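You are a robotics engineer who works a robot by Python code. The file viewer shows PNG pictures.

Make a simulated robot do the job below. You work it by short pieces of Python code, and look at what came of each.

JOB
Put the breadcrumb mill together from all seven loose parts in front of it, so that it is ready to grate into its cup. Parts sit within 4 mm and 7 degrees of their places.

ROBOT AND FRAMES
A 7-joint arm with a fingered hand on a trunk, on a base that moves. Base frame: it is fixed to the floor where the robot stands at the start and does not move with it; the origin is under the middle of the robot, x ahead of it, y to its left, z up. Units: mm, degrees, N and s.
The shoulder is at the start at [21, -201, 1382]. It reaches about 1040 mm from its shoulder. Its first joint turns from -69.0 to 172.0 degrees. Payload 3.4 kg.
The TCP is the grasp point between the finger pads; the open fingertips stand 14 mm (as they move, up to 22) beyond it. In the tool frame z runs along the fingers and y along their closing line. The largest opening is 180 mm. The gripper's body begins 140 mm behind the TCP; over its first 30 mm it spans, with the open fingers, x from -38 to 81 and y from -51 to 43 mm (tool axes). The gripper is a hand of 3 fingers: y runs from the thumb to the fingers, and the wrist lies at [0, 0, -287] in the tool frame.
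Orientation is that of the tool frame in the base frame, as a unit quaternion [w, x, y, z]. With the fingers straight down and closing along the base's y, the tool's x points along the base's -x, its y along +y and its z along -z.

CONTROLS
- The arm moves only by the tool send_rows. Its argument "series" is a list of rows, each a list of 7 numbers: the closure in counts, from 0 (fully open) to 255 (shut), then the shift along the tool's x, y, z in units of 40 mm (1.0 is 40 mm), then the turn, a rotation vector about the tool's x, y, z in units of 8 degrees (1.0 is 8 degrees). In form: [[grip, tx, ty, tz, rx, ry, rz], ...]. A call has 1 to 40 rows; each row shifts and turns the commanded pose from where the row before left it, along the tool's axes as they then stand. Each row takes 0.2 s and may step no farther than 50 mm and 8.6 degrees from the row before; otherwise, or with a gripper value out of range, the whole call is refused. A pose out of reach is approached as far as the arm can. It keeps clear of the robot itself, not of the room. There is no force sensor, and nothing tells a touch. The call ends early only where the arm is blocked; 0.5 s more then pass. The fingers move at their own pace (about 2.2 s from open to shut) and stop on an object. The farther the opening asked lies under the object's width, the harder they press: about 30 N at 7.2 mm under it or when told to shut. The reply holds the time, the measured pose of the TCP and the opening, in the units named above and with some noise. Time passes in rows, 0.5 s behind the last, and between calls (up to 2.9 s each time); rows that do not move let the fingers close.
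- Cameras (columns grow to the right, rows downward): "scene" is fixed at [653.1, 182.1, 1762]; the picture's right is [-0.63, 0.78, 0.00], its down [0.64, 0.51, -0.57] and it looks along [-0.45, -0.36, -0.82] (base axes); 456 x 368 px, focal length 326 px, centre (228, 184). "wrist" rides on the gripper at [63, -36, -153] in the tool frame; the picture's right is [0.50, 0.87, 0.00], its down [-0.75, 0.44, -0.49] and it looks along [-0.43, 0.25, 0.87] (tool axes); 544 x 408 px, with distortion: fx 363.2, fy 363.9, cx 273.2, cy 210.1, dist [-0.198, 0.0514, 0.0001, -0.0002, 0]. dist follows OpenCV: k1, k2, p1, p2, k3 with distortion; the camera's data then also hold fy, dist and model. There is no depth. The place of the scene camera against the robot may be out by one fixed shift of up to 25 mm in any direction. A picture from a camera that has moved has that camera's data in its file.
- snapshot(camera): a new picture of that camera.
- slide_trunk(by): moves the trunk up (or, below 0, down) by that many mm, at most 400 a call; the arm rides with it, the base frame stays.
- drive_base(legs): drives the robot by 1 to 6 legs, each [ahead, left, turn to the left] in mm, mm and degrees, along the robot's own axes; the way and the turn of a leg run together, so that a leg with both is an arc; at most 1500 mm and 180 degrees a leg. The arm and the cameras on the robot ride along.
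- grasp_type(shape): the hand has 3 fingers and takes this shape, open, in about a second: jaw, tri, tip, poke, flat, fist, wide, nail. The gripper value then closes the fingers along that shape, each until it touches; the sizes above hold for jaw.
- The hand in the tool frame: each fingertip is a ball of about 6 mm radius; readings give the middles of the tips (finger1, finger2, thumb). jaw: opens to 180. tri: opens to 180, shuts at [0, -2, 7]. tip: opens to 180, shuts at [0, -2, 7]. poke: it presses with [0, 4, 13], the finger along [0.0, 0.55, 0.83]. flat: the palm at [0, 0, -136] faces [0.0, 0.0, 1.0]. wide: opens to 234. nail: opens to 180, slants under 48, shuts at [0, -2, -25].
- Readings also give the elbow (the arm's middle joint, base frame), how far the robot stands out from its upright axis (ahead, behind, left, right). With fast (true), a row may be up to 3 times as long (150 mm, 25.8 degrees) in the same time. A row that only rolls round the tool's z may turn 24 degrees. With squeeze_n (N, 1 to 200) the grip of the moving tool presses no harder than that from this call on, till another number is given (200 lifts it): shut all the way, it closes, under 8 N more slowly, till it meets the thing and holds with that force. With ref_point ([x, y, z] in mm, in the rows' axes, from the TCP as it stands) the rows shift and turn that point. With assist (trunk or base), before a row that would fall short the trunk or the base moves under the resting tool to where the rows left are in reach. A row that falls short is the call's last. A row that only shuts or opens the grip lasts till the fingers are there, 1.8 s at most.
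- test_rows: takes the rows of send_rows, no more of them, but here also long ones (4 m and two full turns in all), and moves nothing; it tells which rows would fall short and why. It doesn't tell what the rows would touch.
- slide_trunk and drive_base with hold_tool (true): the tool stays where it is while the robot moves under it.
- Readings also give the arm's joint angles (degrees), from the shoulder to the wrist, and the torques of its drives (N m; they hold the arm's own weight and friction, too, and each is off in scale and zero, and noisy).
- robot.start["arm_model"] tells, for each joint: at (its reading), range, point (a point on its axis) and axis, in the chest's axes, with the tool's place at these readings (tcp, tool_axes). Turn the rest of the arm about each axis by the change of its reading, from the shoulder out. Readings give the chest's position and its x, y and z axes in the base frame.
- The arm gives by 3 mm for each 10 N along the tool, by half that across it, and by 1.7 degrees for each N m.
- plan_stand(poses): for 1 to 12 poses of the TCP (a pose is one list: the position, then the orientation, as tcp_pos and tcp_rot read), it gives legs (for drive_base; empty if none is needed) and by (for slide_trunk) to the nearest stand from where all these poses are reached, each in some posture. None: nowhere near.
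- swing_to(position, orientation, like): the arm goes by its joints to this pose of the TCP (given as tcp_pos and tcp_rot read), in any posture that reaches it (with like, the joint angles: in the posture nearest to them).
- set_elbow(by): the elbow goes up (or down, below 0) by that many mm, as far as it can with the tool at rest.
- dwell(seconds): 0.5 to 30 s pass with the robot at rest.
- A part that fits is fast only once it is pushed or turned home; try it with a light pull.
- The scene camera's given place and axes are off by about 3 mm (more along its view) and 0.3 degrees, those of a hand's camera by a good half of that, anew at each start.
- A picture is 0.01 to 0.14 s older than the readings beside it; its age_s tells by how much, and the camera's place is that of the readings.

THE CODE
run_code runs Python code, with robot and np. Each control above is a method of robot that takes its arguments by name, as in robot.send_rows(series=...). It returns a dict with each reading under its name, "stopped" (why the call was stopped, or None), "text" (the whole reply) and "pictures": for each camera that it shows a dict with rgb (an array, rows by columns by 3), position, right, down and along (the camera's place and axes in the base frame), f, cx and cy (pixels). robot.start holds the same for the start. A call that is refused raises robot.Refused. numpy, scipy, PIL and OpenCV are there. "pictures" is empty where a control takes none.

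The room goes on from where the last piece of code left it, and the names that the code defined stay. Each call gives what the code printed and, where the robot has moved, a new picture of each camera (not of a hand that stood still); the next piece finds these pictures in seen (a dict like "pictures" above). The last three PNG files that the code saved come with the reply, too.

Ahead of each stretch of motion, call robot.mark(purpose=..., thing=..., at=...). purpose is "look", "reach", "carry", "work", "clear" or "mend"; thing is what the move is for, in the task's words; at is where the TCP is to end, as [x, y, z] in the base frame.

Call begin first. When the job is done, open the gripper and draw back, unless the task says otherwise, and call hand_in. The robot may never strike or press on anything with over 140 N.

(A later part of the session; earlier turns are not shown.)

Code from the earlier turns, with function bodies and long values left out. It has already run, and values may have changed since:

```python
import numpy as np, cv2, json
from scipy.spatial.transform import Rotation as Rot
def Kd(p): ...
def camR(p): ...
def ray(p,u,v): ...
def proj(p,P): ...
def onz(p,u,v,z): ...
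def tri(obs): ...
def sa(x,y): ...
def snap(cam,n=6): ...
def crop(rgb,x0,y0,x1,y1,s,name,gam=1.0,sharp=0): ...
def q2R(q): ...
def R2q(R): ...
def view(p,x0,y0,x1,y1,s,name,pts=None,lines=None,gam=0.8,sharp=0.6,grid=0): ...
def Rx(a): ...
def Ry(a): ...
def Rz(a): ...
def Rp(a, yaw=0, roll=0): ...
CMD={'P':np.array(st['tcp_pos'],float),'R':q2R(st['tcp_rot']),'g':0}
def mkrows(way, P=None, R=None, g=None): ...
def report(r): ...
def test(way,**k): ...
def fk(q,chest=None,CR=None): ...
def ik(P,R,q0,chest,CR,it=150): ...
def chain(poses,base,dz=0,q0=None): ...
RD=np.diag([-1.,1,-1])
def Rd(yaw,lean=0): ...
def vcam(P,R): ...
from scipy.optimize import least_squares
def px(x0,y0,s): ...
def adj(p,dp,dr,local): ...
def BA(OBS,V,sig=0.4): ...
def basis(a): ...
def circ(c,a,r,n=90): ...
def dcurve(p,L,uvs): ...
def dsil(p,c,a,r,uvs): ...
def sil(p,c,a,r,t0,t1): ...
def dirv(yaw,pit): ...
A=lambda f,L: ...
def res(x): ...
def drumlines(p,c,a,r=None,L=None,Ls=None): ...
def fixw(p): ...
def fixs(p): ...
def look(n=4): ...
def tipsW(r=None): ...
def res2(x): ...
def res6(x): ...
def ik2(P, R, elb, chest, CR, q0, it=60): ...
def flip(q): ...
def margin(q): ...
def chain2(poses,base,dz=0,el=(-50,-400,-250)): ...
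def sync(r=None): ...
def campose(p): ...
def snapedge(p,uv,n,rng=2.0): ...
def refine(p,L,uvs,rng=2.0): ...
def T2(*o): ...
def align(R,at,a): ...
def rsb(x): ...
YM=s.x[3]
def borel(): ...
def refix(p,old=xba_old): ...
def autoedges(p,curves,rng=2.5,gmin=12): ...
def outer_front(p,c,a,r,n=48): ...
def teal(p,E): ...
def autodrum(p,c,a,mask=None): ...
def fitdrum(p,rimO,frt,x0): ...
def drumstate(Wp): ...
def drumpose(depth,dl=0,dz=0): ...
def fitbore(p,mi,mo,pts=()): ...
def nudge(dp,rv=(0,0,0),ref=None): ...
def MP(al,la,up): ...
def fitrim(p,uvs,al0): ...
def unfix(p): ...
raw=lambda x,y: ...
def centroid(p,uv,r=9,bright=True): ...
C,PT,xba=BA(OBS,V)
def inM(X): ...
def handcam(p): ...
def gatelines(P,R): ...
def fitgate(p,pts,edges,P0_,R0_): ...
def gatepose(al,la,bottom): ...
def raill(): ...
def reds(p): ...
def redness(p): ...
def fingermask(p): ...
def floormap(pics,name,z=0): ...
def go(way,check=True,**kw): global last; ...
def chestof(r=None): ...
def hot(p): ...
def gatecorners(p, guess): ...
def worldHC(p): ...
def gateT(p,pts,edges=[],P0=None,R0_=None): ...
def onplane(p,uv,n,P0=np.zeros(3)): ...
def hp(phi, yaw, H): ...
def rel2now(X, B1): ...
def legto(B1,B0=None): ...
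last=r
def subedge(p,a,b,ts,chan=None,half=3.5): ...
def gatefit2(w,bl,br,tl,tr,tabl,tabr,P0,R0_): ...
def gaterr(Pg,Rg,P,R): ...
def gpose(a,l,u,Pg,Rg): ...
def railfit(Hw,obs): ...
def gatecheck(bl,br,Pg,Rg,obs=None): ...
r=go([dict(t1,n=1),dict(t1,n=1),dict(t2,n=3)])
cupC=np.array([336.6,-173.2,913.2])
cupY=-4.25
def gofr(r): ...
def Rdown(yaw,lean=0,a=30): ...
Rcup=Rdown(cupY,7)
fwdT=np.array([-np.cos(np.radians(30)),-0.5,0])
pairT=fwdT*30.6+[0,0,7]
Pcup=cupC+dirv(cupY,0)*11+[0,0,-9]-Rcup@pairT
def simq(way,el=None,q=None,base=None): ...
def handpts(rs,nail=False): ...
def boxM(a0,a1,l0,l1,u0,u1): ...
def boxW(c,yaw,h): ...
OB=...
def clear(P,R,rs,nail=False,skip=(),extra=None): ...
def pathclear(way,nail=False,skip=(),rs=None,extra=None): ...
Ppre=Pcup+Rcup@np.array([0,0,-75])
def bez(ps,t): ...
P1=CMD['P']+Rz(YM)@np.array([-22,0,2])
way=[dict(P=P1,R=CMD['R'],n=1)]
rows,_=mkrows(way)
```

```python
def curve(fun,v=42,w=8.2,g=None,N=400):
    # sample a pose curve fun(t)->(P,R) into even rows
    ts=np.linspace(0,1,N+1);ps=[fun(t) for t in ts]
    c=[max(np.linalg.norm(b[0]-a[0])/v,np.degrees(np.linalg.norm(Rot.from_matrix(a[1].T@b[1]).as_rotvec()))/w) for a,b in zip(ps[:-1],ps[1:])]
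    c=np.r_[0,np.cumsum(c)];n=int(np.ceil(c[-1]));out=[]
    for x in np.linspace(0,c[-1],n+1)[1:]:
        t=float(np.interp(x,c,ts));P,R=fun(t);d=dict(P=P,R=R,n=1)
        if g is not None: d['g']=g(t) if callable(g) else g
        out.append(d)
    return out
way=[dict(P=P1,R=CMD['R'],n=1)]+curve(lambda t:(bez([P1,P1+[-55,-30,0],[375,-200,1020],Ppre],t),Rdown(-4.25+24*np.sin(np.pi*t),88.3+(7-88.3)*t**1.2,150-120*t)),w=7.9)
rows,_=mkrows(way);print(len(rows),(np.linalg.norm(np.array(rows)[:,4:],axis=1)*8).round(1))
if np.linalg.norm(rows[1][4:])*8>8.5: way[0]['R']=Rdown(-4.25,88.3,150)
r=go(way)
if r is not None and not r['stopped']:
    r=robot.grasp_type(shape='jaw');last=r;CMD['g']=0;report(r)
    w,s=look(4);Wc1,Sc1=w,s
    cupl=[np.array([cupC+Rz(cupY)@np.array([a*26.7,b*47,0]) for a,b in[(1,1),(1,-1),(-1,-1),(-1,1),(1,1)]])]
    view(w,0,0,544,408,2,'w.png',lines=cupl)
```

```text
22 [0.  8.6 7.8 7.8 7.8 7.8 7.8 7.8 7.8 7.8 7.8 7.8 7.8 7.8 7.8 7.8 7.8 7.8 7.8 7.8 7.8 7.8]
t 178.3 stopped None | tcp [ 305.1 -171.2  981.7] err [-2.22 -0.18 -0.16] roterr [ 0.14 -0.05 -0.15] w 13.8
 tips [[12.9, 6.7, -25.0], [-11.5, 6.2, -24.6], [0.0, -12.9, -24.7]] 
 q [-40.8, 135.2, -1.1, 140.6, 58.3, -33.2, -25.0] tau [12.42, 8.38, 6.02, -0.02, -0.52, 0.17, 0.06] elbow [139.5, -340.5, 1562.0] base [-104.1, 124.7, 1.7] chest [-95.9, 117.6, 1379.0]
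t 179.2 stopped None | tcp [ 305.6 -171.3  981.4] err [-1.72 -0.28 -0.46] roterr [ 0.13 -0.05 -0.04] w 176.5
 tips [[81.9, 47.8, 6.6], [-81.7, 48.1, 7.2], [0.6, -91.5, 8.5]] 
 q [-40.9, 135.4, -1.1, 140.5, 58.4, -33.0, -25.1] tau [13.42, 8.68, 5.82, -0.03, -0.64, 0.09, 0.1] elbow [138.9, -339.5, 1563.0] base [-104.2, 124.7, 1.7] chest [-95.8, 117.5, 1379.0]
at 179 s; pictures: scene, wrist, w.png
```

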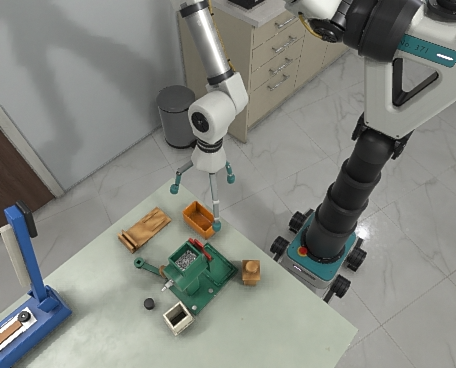

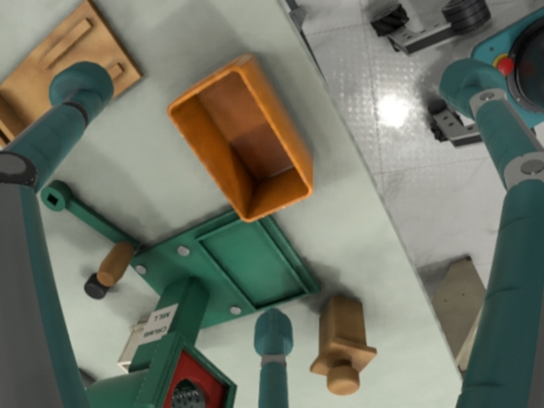

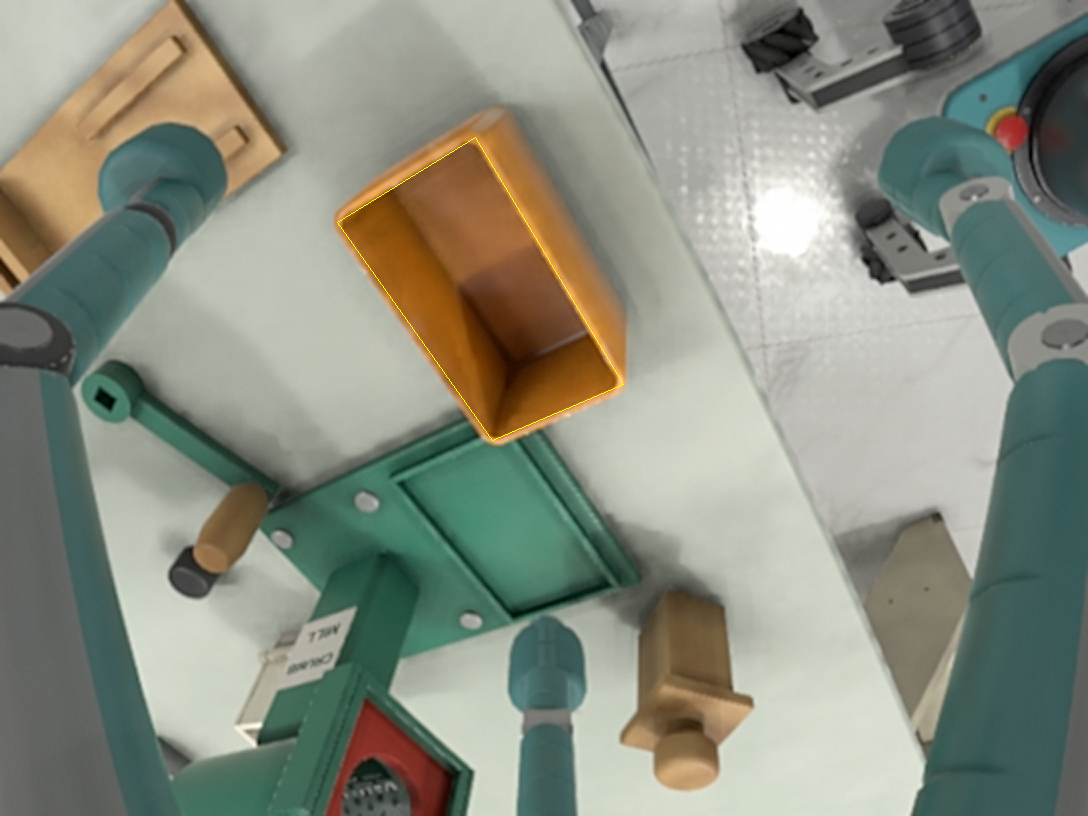

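```python
Hw,Pc,Rc=worldHC(Wc1)
view(Wc1,155,40,325,230,5,'a.png',lines=cupl,gam=0.8)
view(Wc1,180,195,330,325,7,'b.png',gam=0.7)
print(Hw['position']-Wc1['position'],np.degrees(Rot.from_matrix(camR(Hw)@camR(Wc1).T).as_rotvec()))
```

```text
[-0.9   0.62 -0.11] [-0.  0.  0.]
at 179 s; pictures: a.png, b.png
```

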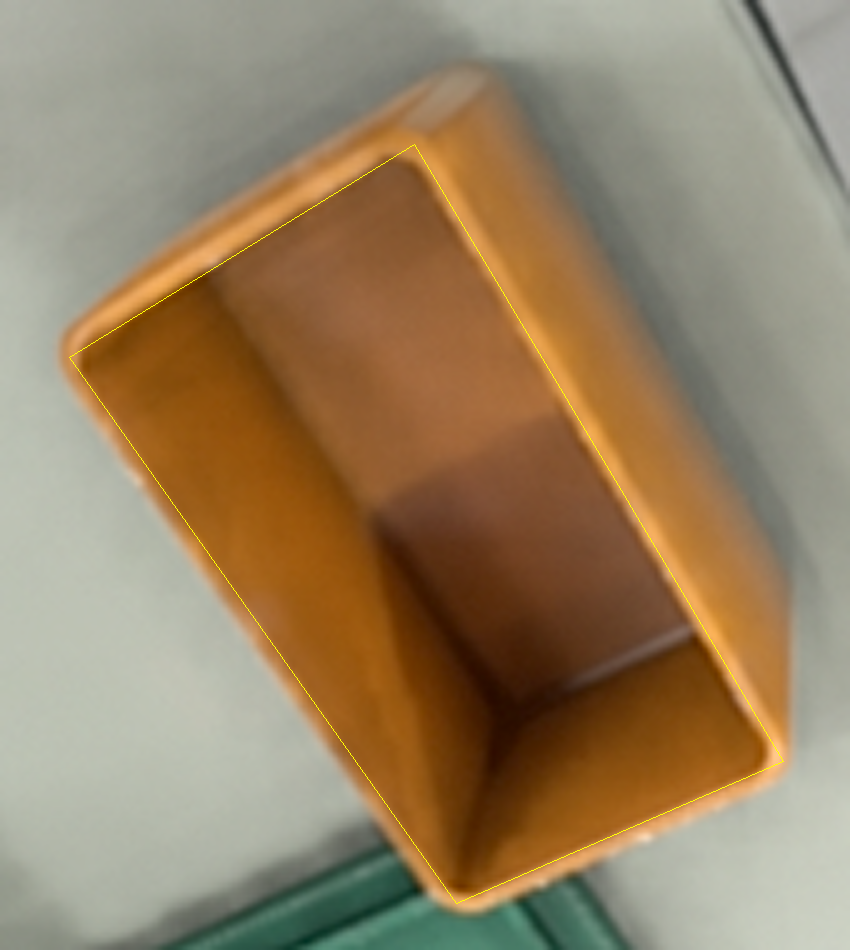

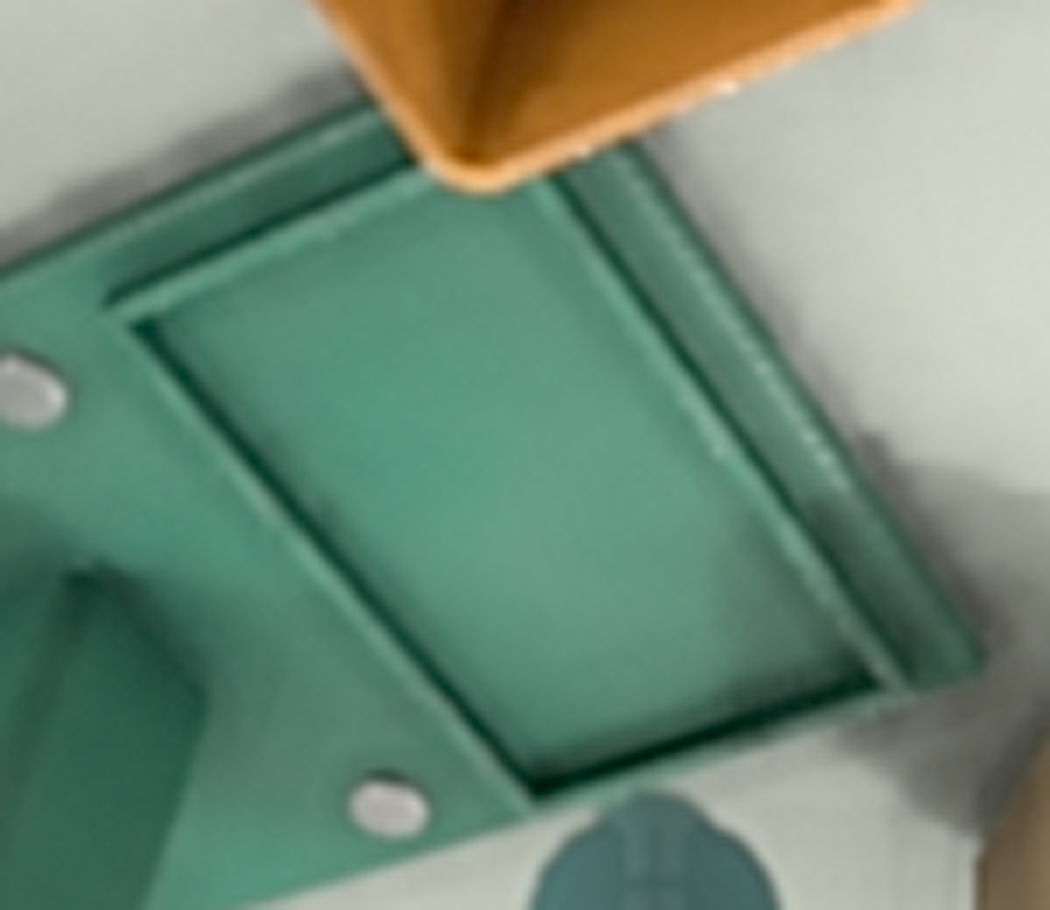

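```python
f7=px(180,195,7);fa=px(155,40,5)
print('bolts',onz(Hw,*f7(25,394),870.3),PT['boltNR'],onz(Hw,*f7(388,809),870.3),PT['boltNL'])
for z in (870,871,872):
    print(z,[inM(onz(Hw,*f7(*uv),z))[0][:2] for uv in [(130,326),(535,802),(886,688),(527,185),(425,180)]])
print('floor',[inM(onz(Hw,*f7(*uv),866))[0][:2] for uv in [(152,318),(533,775),(865,672)]])
print('plate',[inM(onz(Hw,*f7(*uv),866))[0][:2] for uv in [(975,672),(610,150),(370,112),(10,283),(250,905)]])
print('cup outer',[ (Rz(-cupY)@(onz(Hw,*fa(*uv),913.2)-cupC))[:2] for uv in [(100,430),(400,858),(530,897),(750,795),(110,315),(370,155),(450,195),(745,680)]])
print('cup bottom',[ (Rz(-cupY)@(onz(Hw,*fa(*uv),861)-cupC))[:2] for uv in [(520,100),(780,560),(440,73),(220,210)]])
```

```text
bolts [ 465.21 -109.26  870.3 ] [ 467.19 -109.97  870.5 ] [471.88 -17.8  870.3 ] [472.98 -17.85 870.12]
870 [array([ -5.99, -48.73]), array([-6.1 , 53.95]), array([-66.15,  54.16]), array([-66.84, -44.16]), array([-55.58, -50.64])]
871 [array([ -6.73, -49.24]), array([-6.84, 53.04]), array([-66.66,  53.25]), array([-67.34, -44.69]), array([-56.13, -51.15])]
872 [array([ -7.47, -49.75]), array([-7.58, 52.13]), array([-67.16,  52.33]), array([-67.84, -45.23]), array([-56.68, -51.65])]
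floor [array([ -6.72, -46.43]), array([-6.21, 52.17]), array([-62.9 ,  53.55])]
plate [array([-77.3,  60.4]), array([-77.14, -41.86]), array([-52.86, -60.53]), array([  7.93, -60.12]), array([55.03, 60.48])]
cup outer [array([ 28.09, -36.54]), array([28.86, 37.14]), array([15.32, 51.36]), array([-21.13,  50.19]), array([ 17.5, -48.2]), array([-22.34, -48.08]), array([-28.13, -39.3 ]), array([-28.78,  34.02])]
cup bottom [array([-30.07, -40.14]), array([-29.63,  41.26]), array([-22.01, -49.17]), array([ 17.84, -48.92])]
at 179 s; pictures: none, as the robot has not moved
```

```python
cupC=np.array([336.7,-171.9,913.2])
pairT=fwdT*32+[0,0,7]
Pcup=cupC+dirv(cupY,0)*12+[0,0,-10]-Rcup@pairT
off=np.array([1.2,0.2,0.3])
gq=gofr(75)
way=[dict(P=Pcup+off+Rcup@np.array([0,0,-30]),R=Rcup,g=gq,n=2),dict(P=Pcup+off,R=Rcup,g=gq,n=2)]
print(pathclear(way))
robot.mark(purpose='reach',thing='cup',at=[float(x) for x in Pcup])
r=go(way)
w,s=look(2);Hw,Pc,Rc=worldHC(w)
def cuplines(C,R):
    o=np.array([[a*28.5,b*49.4,0] for a,b in[(1,1),(1,-1),(-1,-1),(-1,1),(1,1)]])
    return [C+o@R.T,C+(o+[0,0,-53])@R.T]
view(Hw,0,0,544,408,2,'w.png',lines=cuplines(cupC,Rz(cupY)),pts=tipsW())
print((tipsW()-cupC)@Rz(cupY))
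```

```text
{'cup': (7, 3), 'plate': (30, 3), 'board': (34, 3), 'table': (36, 3), 'rails': (73, 3)}
t 180.7 stopped None | tcp [ 322.6 -168.9  916.5] err [5.26 1.27 9.95] roterr [-2.29 -2.01  0.57] w 131.7
 tips [[56.4, 33.2, 8.6], [-56.2, 32.8, 7.9], [0.1, -79.2, 5.7]] 
 q [-57.7, 132.7, 6.7, 133.3, 44.8, -37.7, -17.0] tau [4.17, 3.43, 0.43, 3.14, 1.92, 1.76, 0.59] elbow [174.8, -349.6, 1493.1] base [-104.1, 124.8, 1.7] chest [-97.5, 120.5, 1378.9]
[[-77.52   1.2  -15.62]
 [ 18.31  58.62  -1.47]
 [ 26.27 -66.25   6.53]]
at 181 s; pictures: scene, wrist, w.png
```

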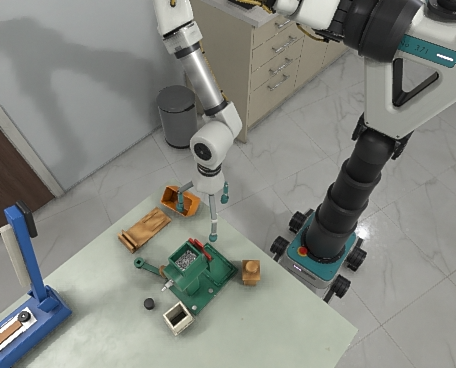

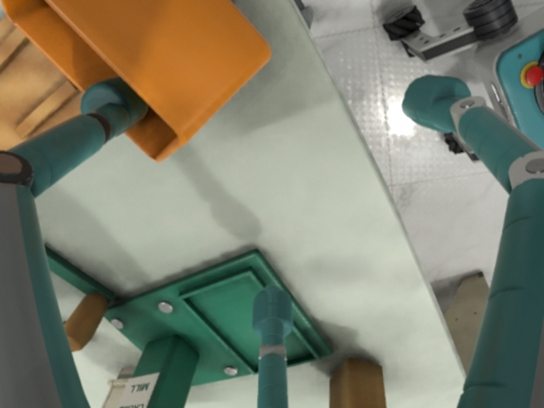

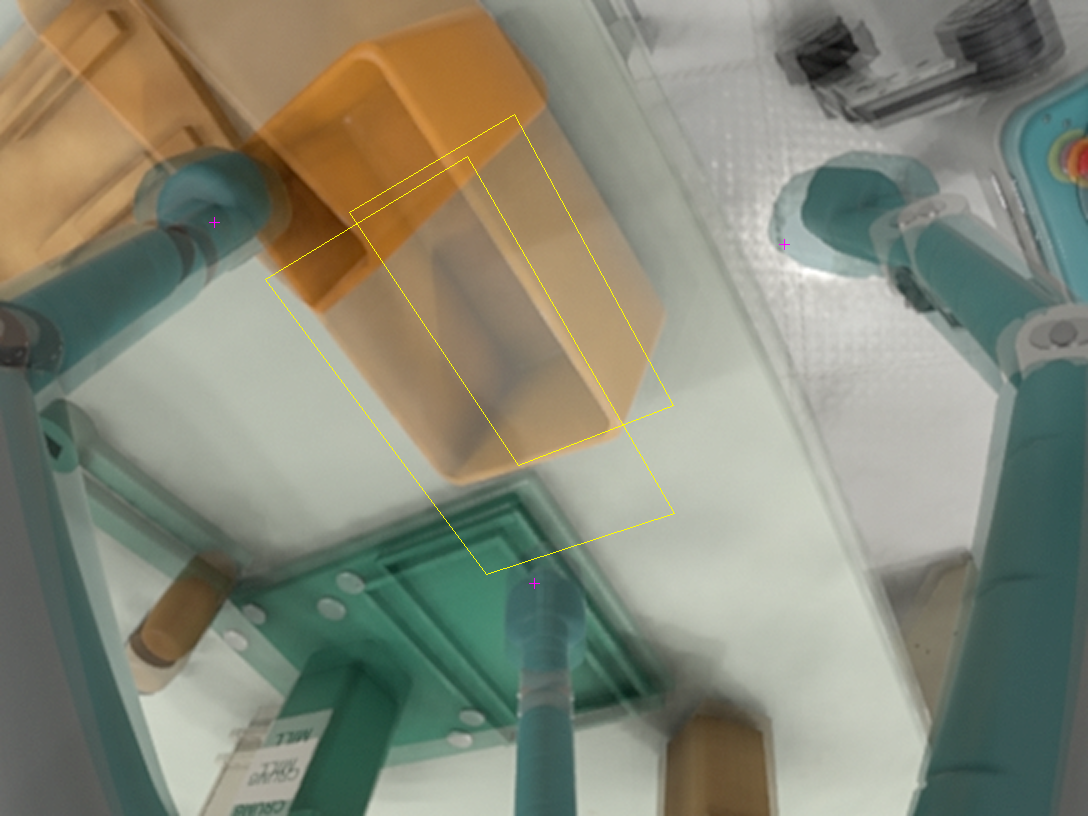

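```python
print(last['text'])
w,rw=snap('wrist',1);s,rs_=snap('scene',3);w=fixw(w);s=fixs(s)
print(rw['text'] if isinstance(rw,dict) else rw)
view(w,0,0,544,408,2,'w.png')
view(s,140,160,250,260,9,'s.png',gam=0.8)
```

```text
time: 180.7
tcp_pos: [322.6, -168.9, 916.5]
tcp_rot: [0.071, -0.228, 0.97, -0.041]
width: 131.7
shape: jaw
fingertips: [[56.4, 33.2, 8.6], [-56.2, 32.8, 7.9], [0.1, -79.2, 5.7]]
joint angles: [-57.7, 132.7, 6.7, 133.3, 44.8, -37.7, -17.0]
joint torques: [4.17, 3.43, 0.43, 3.14, 1.92, 1.76, 0.59]
elbow: [174.8, -349.6, 1493.1]
joints allow a turn about the tool's z of: [200.0, -180.0]
trunk travel left (down, up): [-486.0, 56.0]
robot x, y, heading: [-104.1, 124.8, 1.7]
stands out: [466.0, 286.0, 270.0, 571.0]
chest position: [-97.5, 120.5, 1378.9]
chest axes: [[0.9996, 0.0287, -0.0025], [-0.0287, 0.9996, 0.0025], [0.0026, -0.0024, 1.0]]
[{'stopped': None, 'text': 'taken', 'taken': '', 'pictures': {'wrist': {'position': array([ 258.3, -228.2, 1051.5]), 'right': array([-0.82,  0.56, -0.11]), 'down': array([0.42, 0.73, 0.54]), 'along': array([ 0.39,  0.39, -0.83]), 'f': 363.2, 'cx': 273.2, 'cy': 210.1, 'fy': 363.9, 'dist': array([-0.2 ,  0.05,  0.  , -0.  ,  0.  ]), 'model': 'radial', 'age_s': 0.029, 'rgb': array([[[204, 153, 107],
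        [196, 135,  78],
        [187, 119,  50],
        ...,
        [132, 132, 128],
        [132, 132, 128],
        [135, 135, 130]],

       [[201, 160, 121],
        [196, 142,  90],
        [189, 123,  58],
        ...,
        [128, 128, 123],
        [130, 130, 125],
        [132, 131, 127]],

       [[194, 165, 133],
        [194, 149, 104],
        [190, 128,  69],
        ...,
        [122, 122, 117],
        [125, 125, 120],
        [128, 127, 123]],

       ...,

       [[ 87,  88,  85],
        [ 85,  86,  83],
        [ 84,  86,  83],
        ...,
        [ 72,  72,  70],
        [ 73,  74,  71],
        [ 72,  74,  70]],

       [[ 86,  87,  85],
        [ 86,  86,  84],
        [ 85,  86,  84],
        ...,
        [ 73,  73,  71],
        [ 73,  75,  71],
        [ 72,  74,  70]],

       [[ 88,  88,  86],
        [ 86,  86,  84],
        [ 85,  86,  84],
        ...,
        [ 71,  72,  69],
        [ 71,  73,  69],
        [ 73,  76,  71]]], shape=(408, 544, 3), dtype=uint8)}}}]
at 181 s; pictures: w.png, s.png
```

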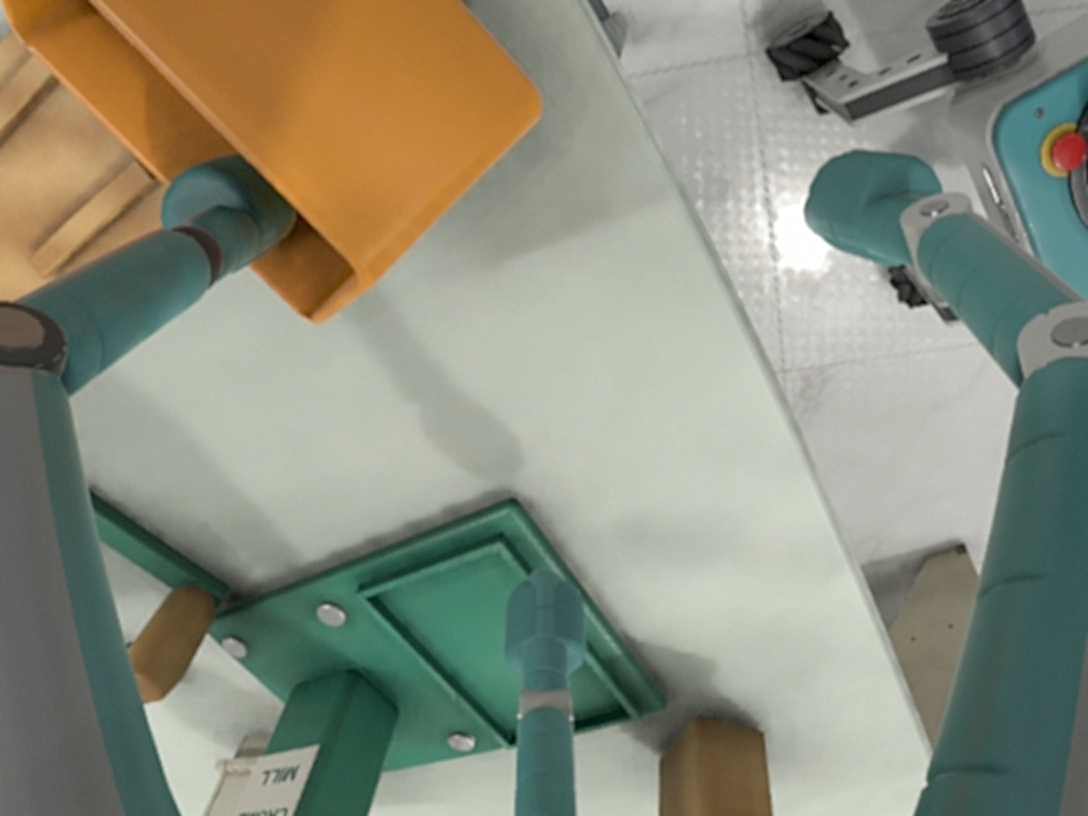

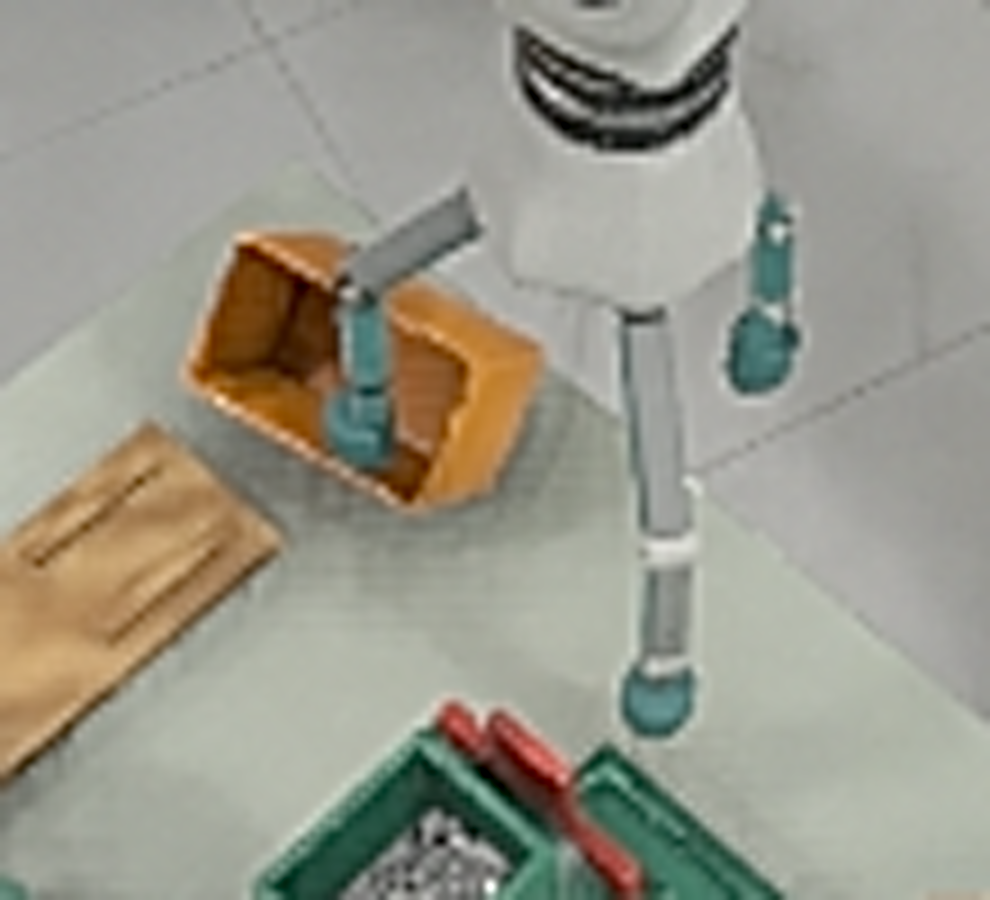

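```python
Hw,Pc,Rc=worldHC(w)
print('tcp now',Pc,'cmd',CMD['P'],np.degrees(Rot.from_matrix(Rc@CMD['R'].T).as_rotvec()))
f2=px(0,0,2);f9=px(140,160,9)
a_,b_=28.0,48.9
obs=[(Hw,(a_,b_,0),f2(318,323)),(Hw,(-a_,b_,0),f2(366,285)),(Hw,(-a_,b_,-53),f2(541,103)),(Hw,(a_,-b_,0),f2(16,32)),
(s,(a_,b_,0),f9(410,512)),(s,(-a_,b_,0),f9(475,355)),(s,(-a_,-b_,0),f9(240,238)),(s,(a_,-b_,0),f9(188,378)),(s,(-a_,b_,-53),f9(543,352)),(s,(a_,b_,-53),f9(497,490))]
def fitbody(obs,P0,R0_,edges=[]):
    def pose(x): return P0+x[:3],Rot.from_rotvec(np.radians(x[3:])).as_matrix()@R0_
    def rs(x):
        P,R=pose(x);o=[proj(p,P+R@np.array(X,float))[0]-np.array(uv) for p,X,uv in obs]
        for p,(X1,X2),uvs in edges:o.append(dcurve(p,P+np.linspace(X1,X2,10)@R.T,np.array(uvs)))
        return np.concatenate(o)
    s_=least_squares(rs,np.zeros(6),loss='soft_l1',f_scale=1);print('res',s_.fun.round(1));return pose(s_.x)
Pk,Rk=fitbody(obs,np.array([350,-270,915.]),Rz(-15)@Ry(30))
print(Pk,Rk,Rot.from_matrix(Rk).as_euler('ZYX',degrees=True))
print('bottom corners',[Pk+Rk@np.array([a*28.5,b*49.4,-53]) for a in(1,-1) for b in (1,-1)])
print('rim corners',[Pk+Rk@np.array([a*28.5,b*49.4,0]) for a in(1,-1) for b in (1,-1)])
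for r_ in (65,70,75): print(r_,(Pc+Rc@np.array([0,-r_,7])-Pk)@Rk)
view(Hw,0,0,544,408,2,'w.png',lines=cuplines(Pk,Rk),pts=np.array([Pc+Rc@np.array([r_*np.cos(np.radians(az)),r_*np.sin(np.radians(az)),7]) for r_ in(65,75) for az in (30,150,270)]))
view(s,140,160,250,260,9,'s.png',lines=cuplines(Pk,Rk))
```

```text
tcp now [ 318.55 -170.71  904.06] cmd [ 317.34 -170.17  906.55] [-0.35 -0.31 -0.03]
res [-1.3 -0.4 -0.1  0.   3.1 -0.1  0.   0.4  0.6  0.6 -0.   1.2 -0.7 -0.1 -1.   0.9  0.4 -0.7 -0.8  0. ]
[ 348.25 -259.91  918.86] [[ 0.71 -0.14  0.69]
 [ 0.1   0.99  0.1 ]
 [-0.7  -0.    0.71]] [ 7.83 44.4  -0.05]
bottom corners [array([ 324.93, -213.3 ,  861.02]), array([ 338.46, -311.17,  861.08]), array([ 284.59, -218.85,  900.9 ]), array([ 298.11, -316.72,  900.96])]
rim corners [array([ 361.66, -208.2 ,  898.89]), array([ 375.19, -306.07,  898.94]), array([ 321.32, -213.75,  938.77]), array([ 334.84, -311.62,  938.82])]
65 [ 14.44  30.43 -10.  ]
70 [15.28 25.67 -8.7 ]
75 [16.13 20.92 -7.4 ]
at 181 s; pictures: w.png, s.png
```

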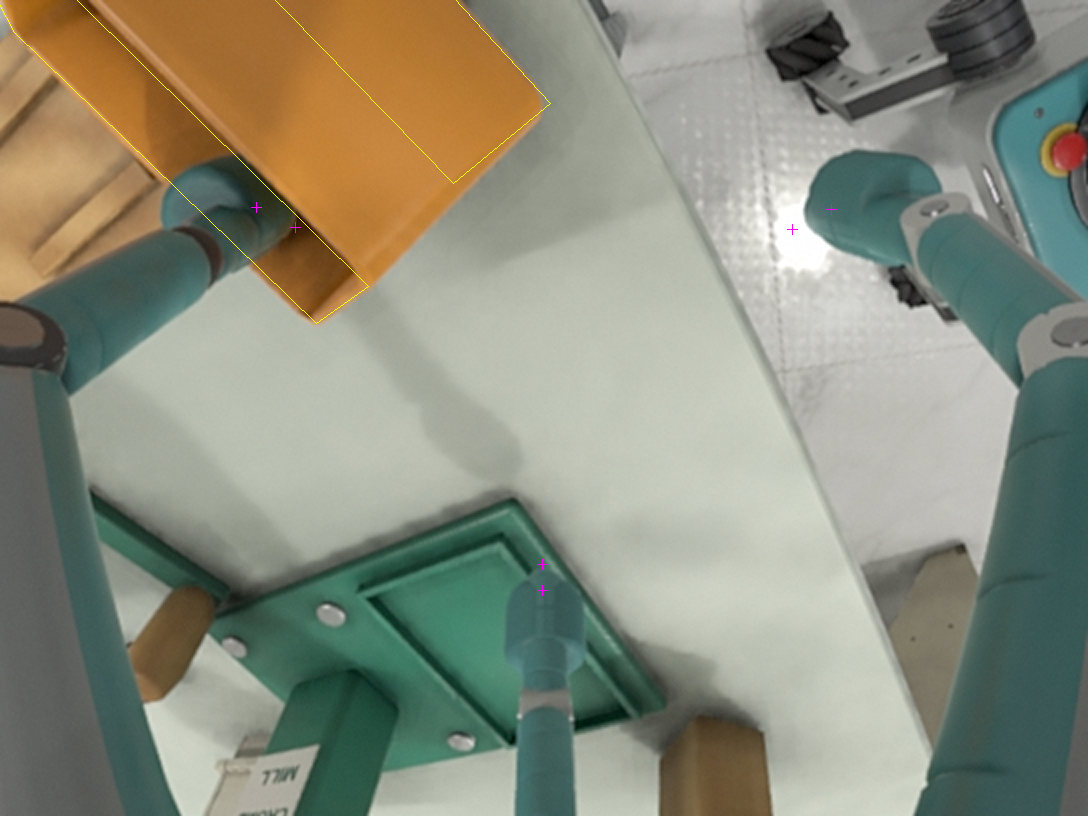

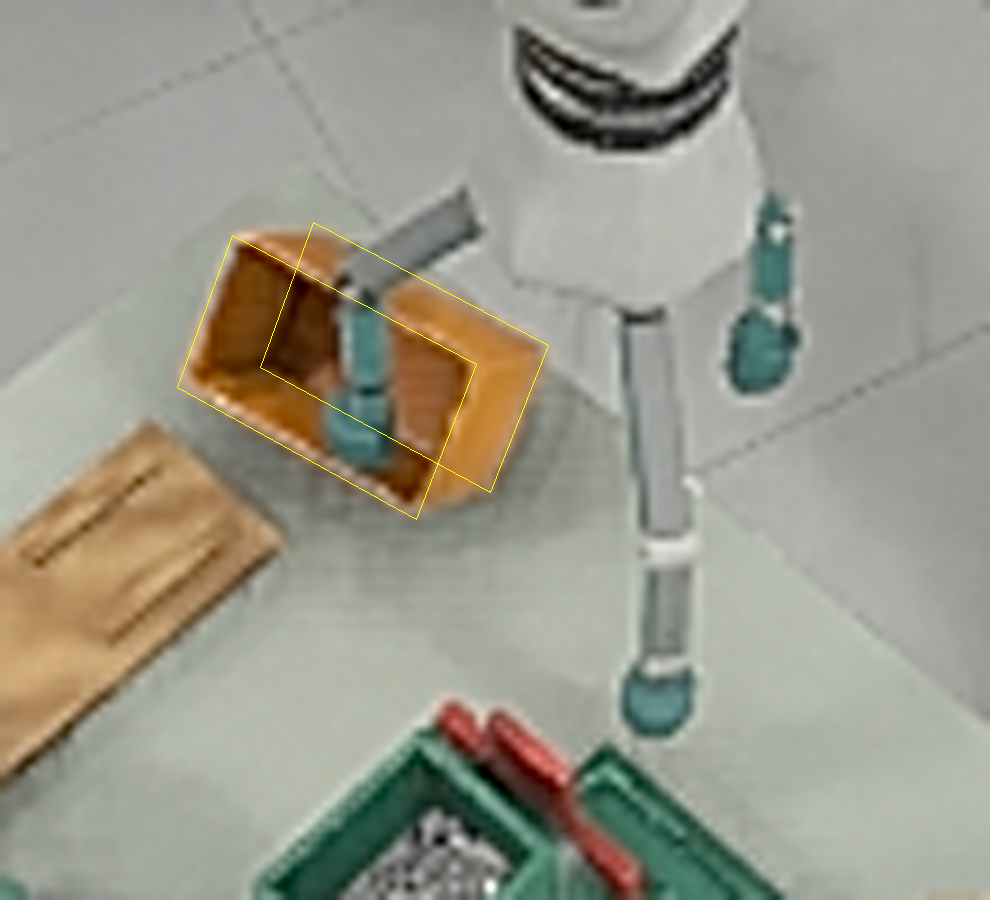

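```python
piv=Pk+Rk@np.array([28.5,0,-53]);ax=Rk[:,1]
T0_=Pc+Rc@np.array([0,-73,7])
way=[]
for a in np.linspace(0,44.4,7)[1:]:
    T=piv+Rot.from_rotvec(-ax*np.radians(a)).as_matrix()@(T0_-piv)
    way.append(dict(P=CMD['P']+T-T0_,R=CMD['R'],n=1))
d=way[-1]['P']-CMD['P'];print(d)
way.append(dict(P=way[-1]['P']-dirv(7.8,0)*7+[0,0,6],R=CMD['R'],n=1))
way.append(dict(P=way[-1]['P']+[0,-4,38],R=CMD['R'],n=2))
robot.mark(purpose='mend',thing='cup',at=[float(x) for x in way[-1]['P']])
r=go(way)
w,s=look(1);w,s=look(3);Hw,Pc,Rc=worldHC(w)
Ck=piv-dirv(7.83,0)*28.5;Ck[2]=913.5
view(Hw,0,0,544,408,2,'w.png',lines=cuplines(Ck,Rz(7.83)),pts=tipsW())
view(s,140,160,250,260,9,'s.png',lines=cuplines(Ck,Rz(7.83)))
```

```text
[-34.84  -4.81   3.98]
t 183.5 stopped None | tcp [ 277.2 -177.8  955.2] err [1.63 2.13 0.67] roterr [ 0.27 -0.14 -0.03] w 139.3
 tips [[64.3, 37.5, 7.8], [-65.0, 37.4, 8.2], [-0.3, -76.6, 6.0]] 
 q [-44.4, 128.3, -2.8, 142.1, 48.2, -37.7, -22.1] tau [12.32, 8.73, 5.29, 1.74, -0.67, 0.18, 0.01] elbow [125.9, -369.3, 1525.9] base [-104.2, 124.7, 1.7] chest [-95.8, 117.6, 1379.6]
at 183 s; pictures: scene, wrist, w.png, s.png
```

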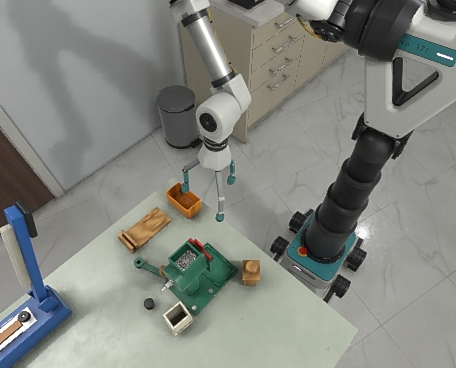

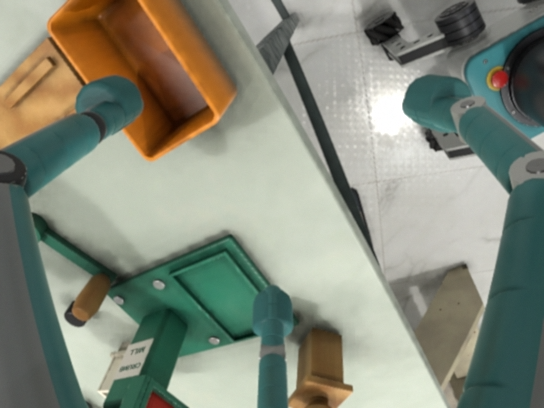

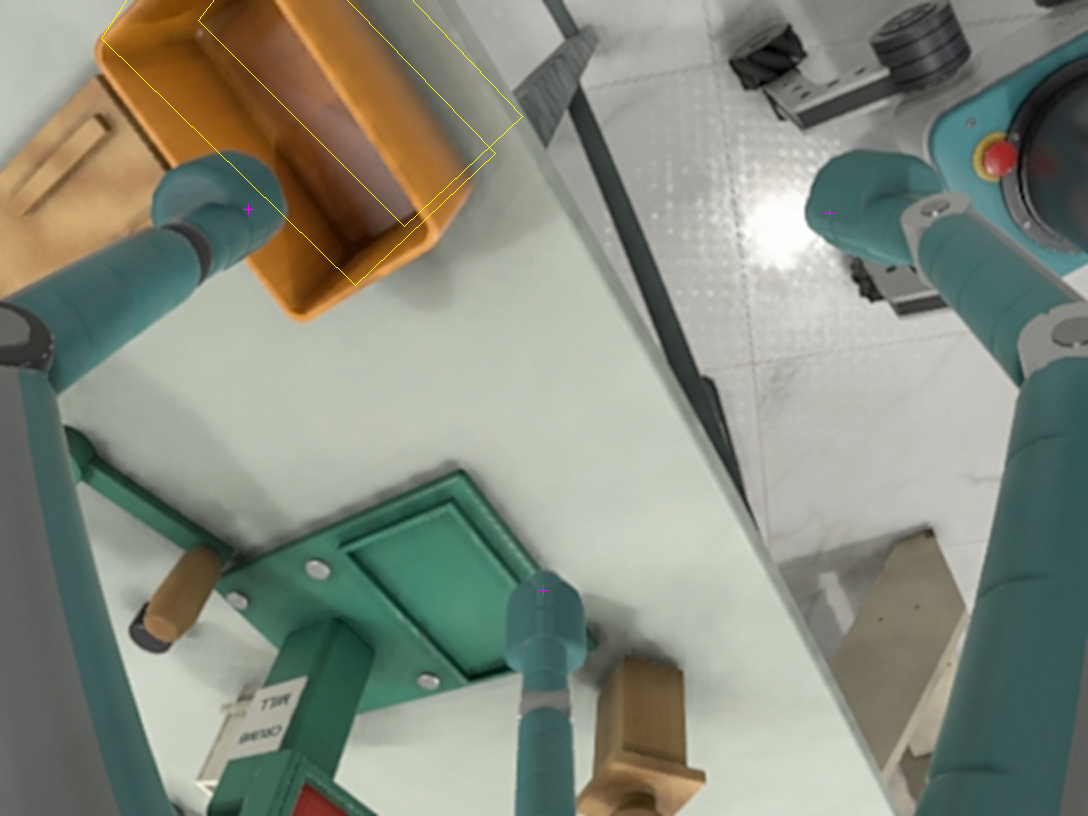

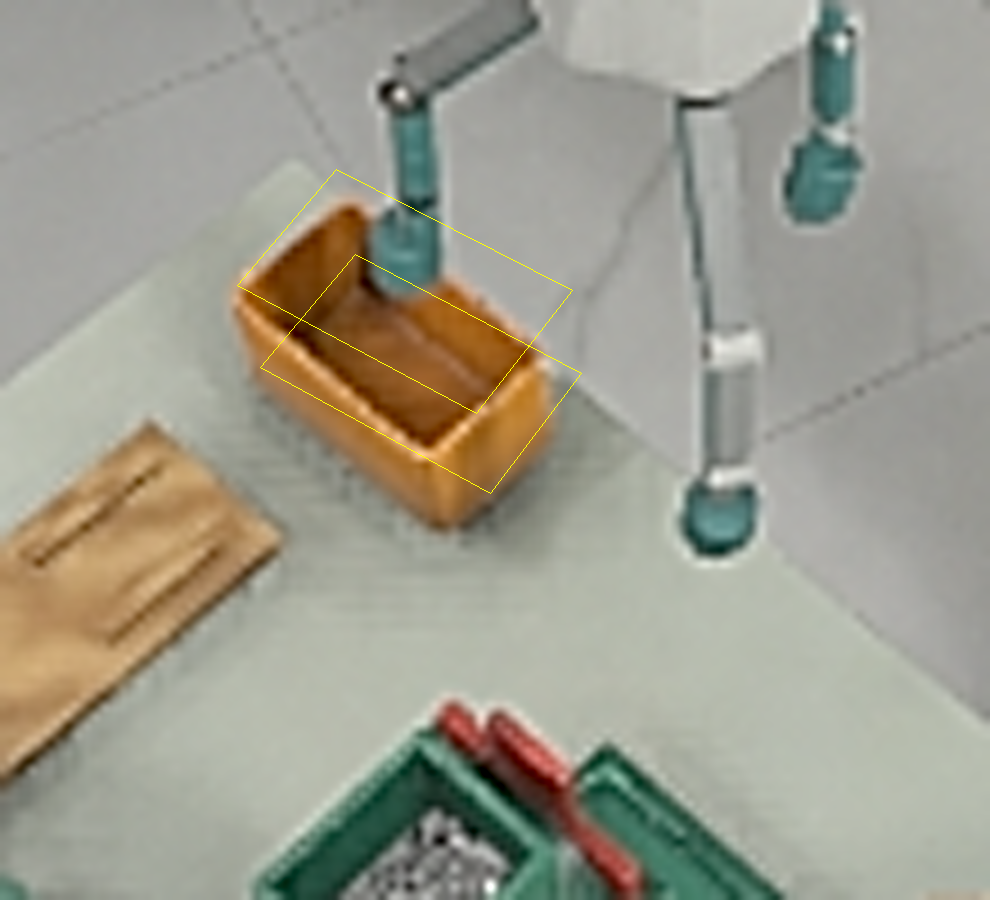

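```python
def fitflat(obs,C0,yaw0,edges=[],fz=False):
    def pose(x): return C0+[x[0],x[1],x[3] if fz else 0],Rz(yaw0+x[2])
    def rs(x):
        P,R=pose(x);o=[proj(p,P+R@np.array(X,float))[0]-np.array(uv) for p,X,uv in obs]+[np.array([x[3]*1e-3])]
        for p,(X1,X2),uvs in edges:o.append(dcurve(p,P+np.linspace(X1,X2,10)@R.T,np.array(uvs)))
        return np.concatenate(o)
    s_=least_squares(rs,np.zeros(4),loss='soft_l1',f_scale=1);print('res',s_.fun.round(1));return pose(s_.x)[0],yaw0+s_.x[2]
a_,b_=27.3,48.2
obs=[(Hw,(a_,b_,0),f2(300,319)),(Hw,(-a_,b_,0),f2(440,243)),(Hw,(a_,-b_,0),f2(96,50)),(Hw,(-a_,b_,-53),f2(472,183)),
(s,(a_,b_,0),f9(430,455)),(s,(-a_,b_,0),f9(545,358)),(s,(-a_,-b_,0),f9(352,205)),(s,(a_,-b_,0),f9(236,298)),(s,(a_,b_,-53),f9(448,530))]
Ck,Yk=fitflat(obs,np.array([320,-255,913.4]),-3);print(Ck,Yk)
view(Hw,20,0,270,180,4,'w.png',lines=cuplines(Ck,Rz(Yk)),pts=tipsW())
```

```text
res [-0.9  1.7  0.7 -3.1 -0.6 -0.2  2.6  1.1 -0.6  0.6 -0.1 -0.1 -0.3 -0.8 -0.6 -0.4 -0.8  1.   0. ]
[ 318.5 -260.7  913.4] -3.815106310858156
at 183 s; pictures: w.png
```

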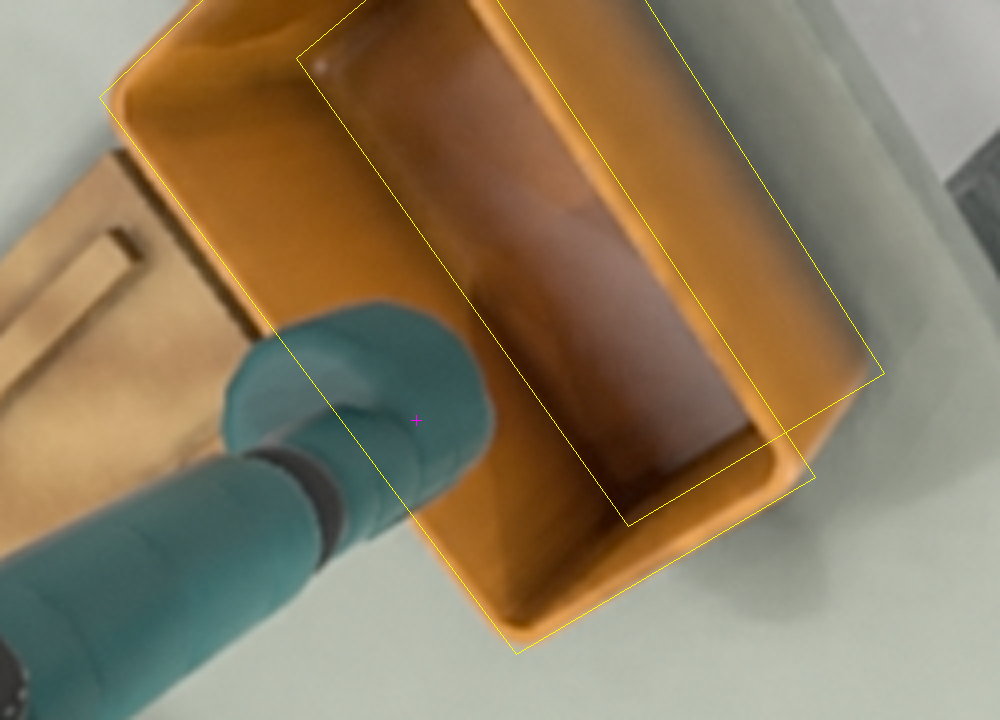

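```python
cupC=Ck+[0.5,0,0];cupY=Yk
Rcup=Rdown(cupY,7)
Pcup=cupC+dirv(cupY,0)*12+[0,0,-10]-Rcup@pairT
way=[dict(P=Pcup+Rcup@np.array([0,0,-42]),R=Rcup,g=10,v=30)]
print(pathclear(way,skip=('cup',)))
robot.mark(purpose='reach',thing='cup',at=[float(x) for x in Pcup])
r=go(way,squeeze_n=12)
w,s=look(1);w,s=look(3);Hw,Pc,Rc=worldHC(w)
view(Hw,0,0,544,408,2,'w.png',lines=cuplines(cupC,Rz(cupY)),pts=tipsW())
print((tipsW()-cupC)@Rz(cupY))
```

```text
{'board': (70, 2), 'table': (80, 2), 'plate': (84, 0), 'rails': (101, 0), 'gate': (106, 0)}
t 184.6 stopped None | tcp [ 294.2 -257.   949.3] err [0.88 1.99 1.17] roterr [ 0.25 -0.24  0.23] w 173.9
 tips [[80.9, 46.5, 7.7], [-80.4, 46.3, 8.5], [0.1, -93.0, 6.6]] 
 q [-37.2, 128.3, -14.6, 134.9, 53.4, -27.5, -35.0] tau [11.5, 10.47, 5.19, -0.21, -0.65, -0.04, 0.14] elbow [101.7, -378.2, 1547.1] base [-104.2, 124.7, 1.7] chest [-95.8, 117.2, 1379.6]
[[-116.59    1.58   16.53]
 [  21.86   82.55   33.68]
 [  22.22  -78.35   34.82]]
at 185 s; pictures: scene, wrist, w.png
```

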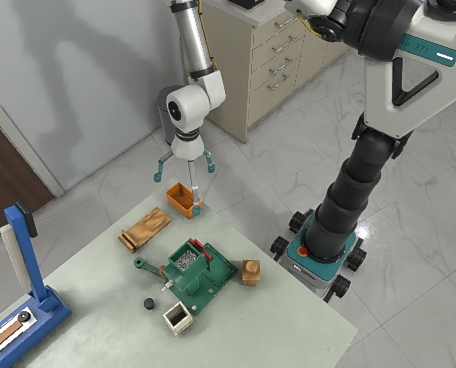

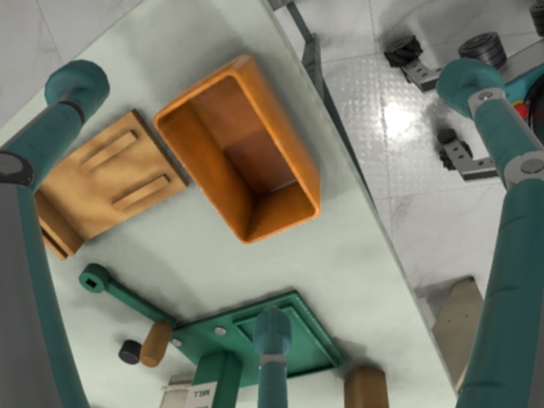

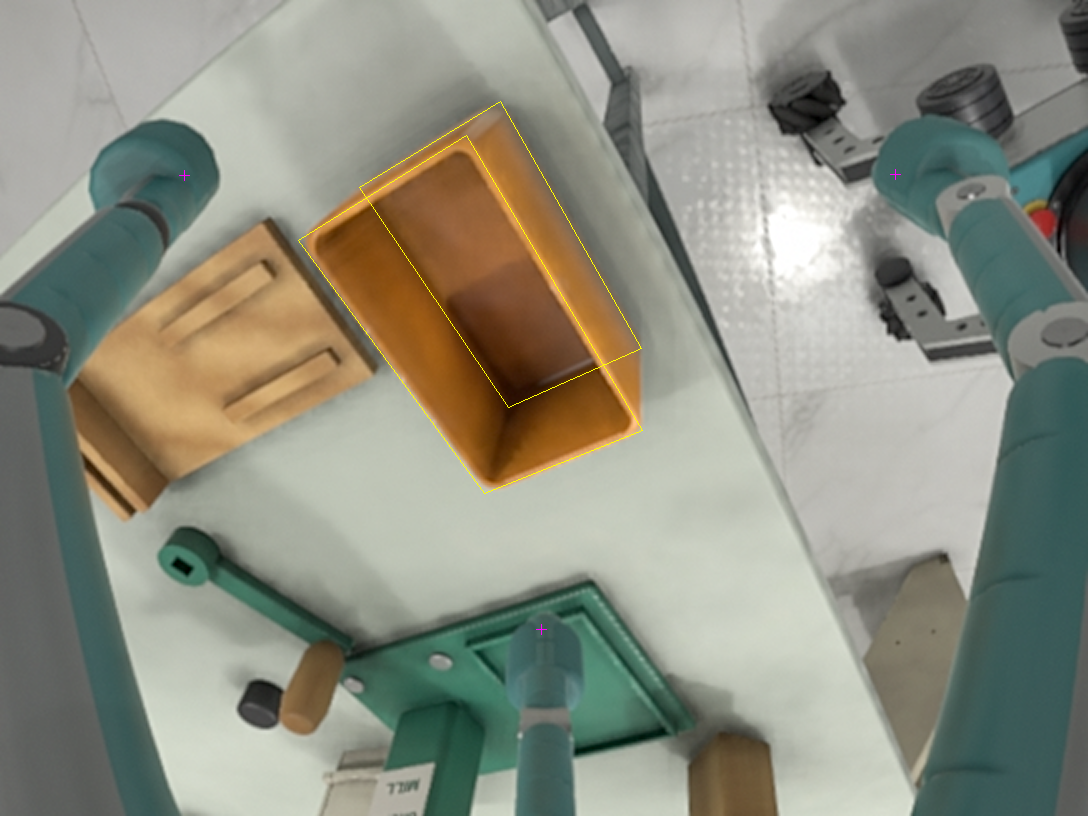

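```python
off=np.array([-0.5,-1.5,-0.5])
way=[dict(P=Pcup+off,R=Rcup,g=10,n=3),dict(P=Pcup+off,R=Rcup,g=10,n=1),dict(P=Pcup+off,R=Rcup,g=98,n=1)]
r=go(way,squeeze_n=12)
w,s=look(1);w,s=look(2);Hw,Pc,Rc=worldHC(w)
view(Hw,0,0,544,408,2,'w.png',lines=cuplines(cupC,Rz(cupY)),pts=tipsW())
print((tipsW()-cupC)@Rz(cupY))
```

```text
t 187.9 stopped None | tcp [ 296.8 -260.9  904.9] err [-1.13 -0.07 -1.05] roterr [ 0.21 -0.02  0.01] w 109.5
 tips [[48.9, 28.8, 8.9], [-54.2, 32.3, 6.6], [-0.3, -61.7, 6.4]] 
 q [-47.3, 123.9, -8.6, 130.1, 47.9, -29.2, -32.8] tau [11.68, 10.41, 6.14, 0.35, -0.52, -0.04, 0.21] elbow [113.6, -393.2, 1499.6] base [-104.2, 124.7, 1.7] chest [-95.5, 116.4, 1379.1]
[[-77.37  -1.13 -24.26]
 [  9.22  53.41 -11.09]
 [  9.53 -54.94 -11.25]]
at 188 s; pictures: scene, wrist, w.png
```

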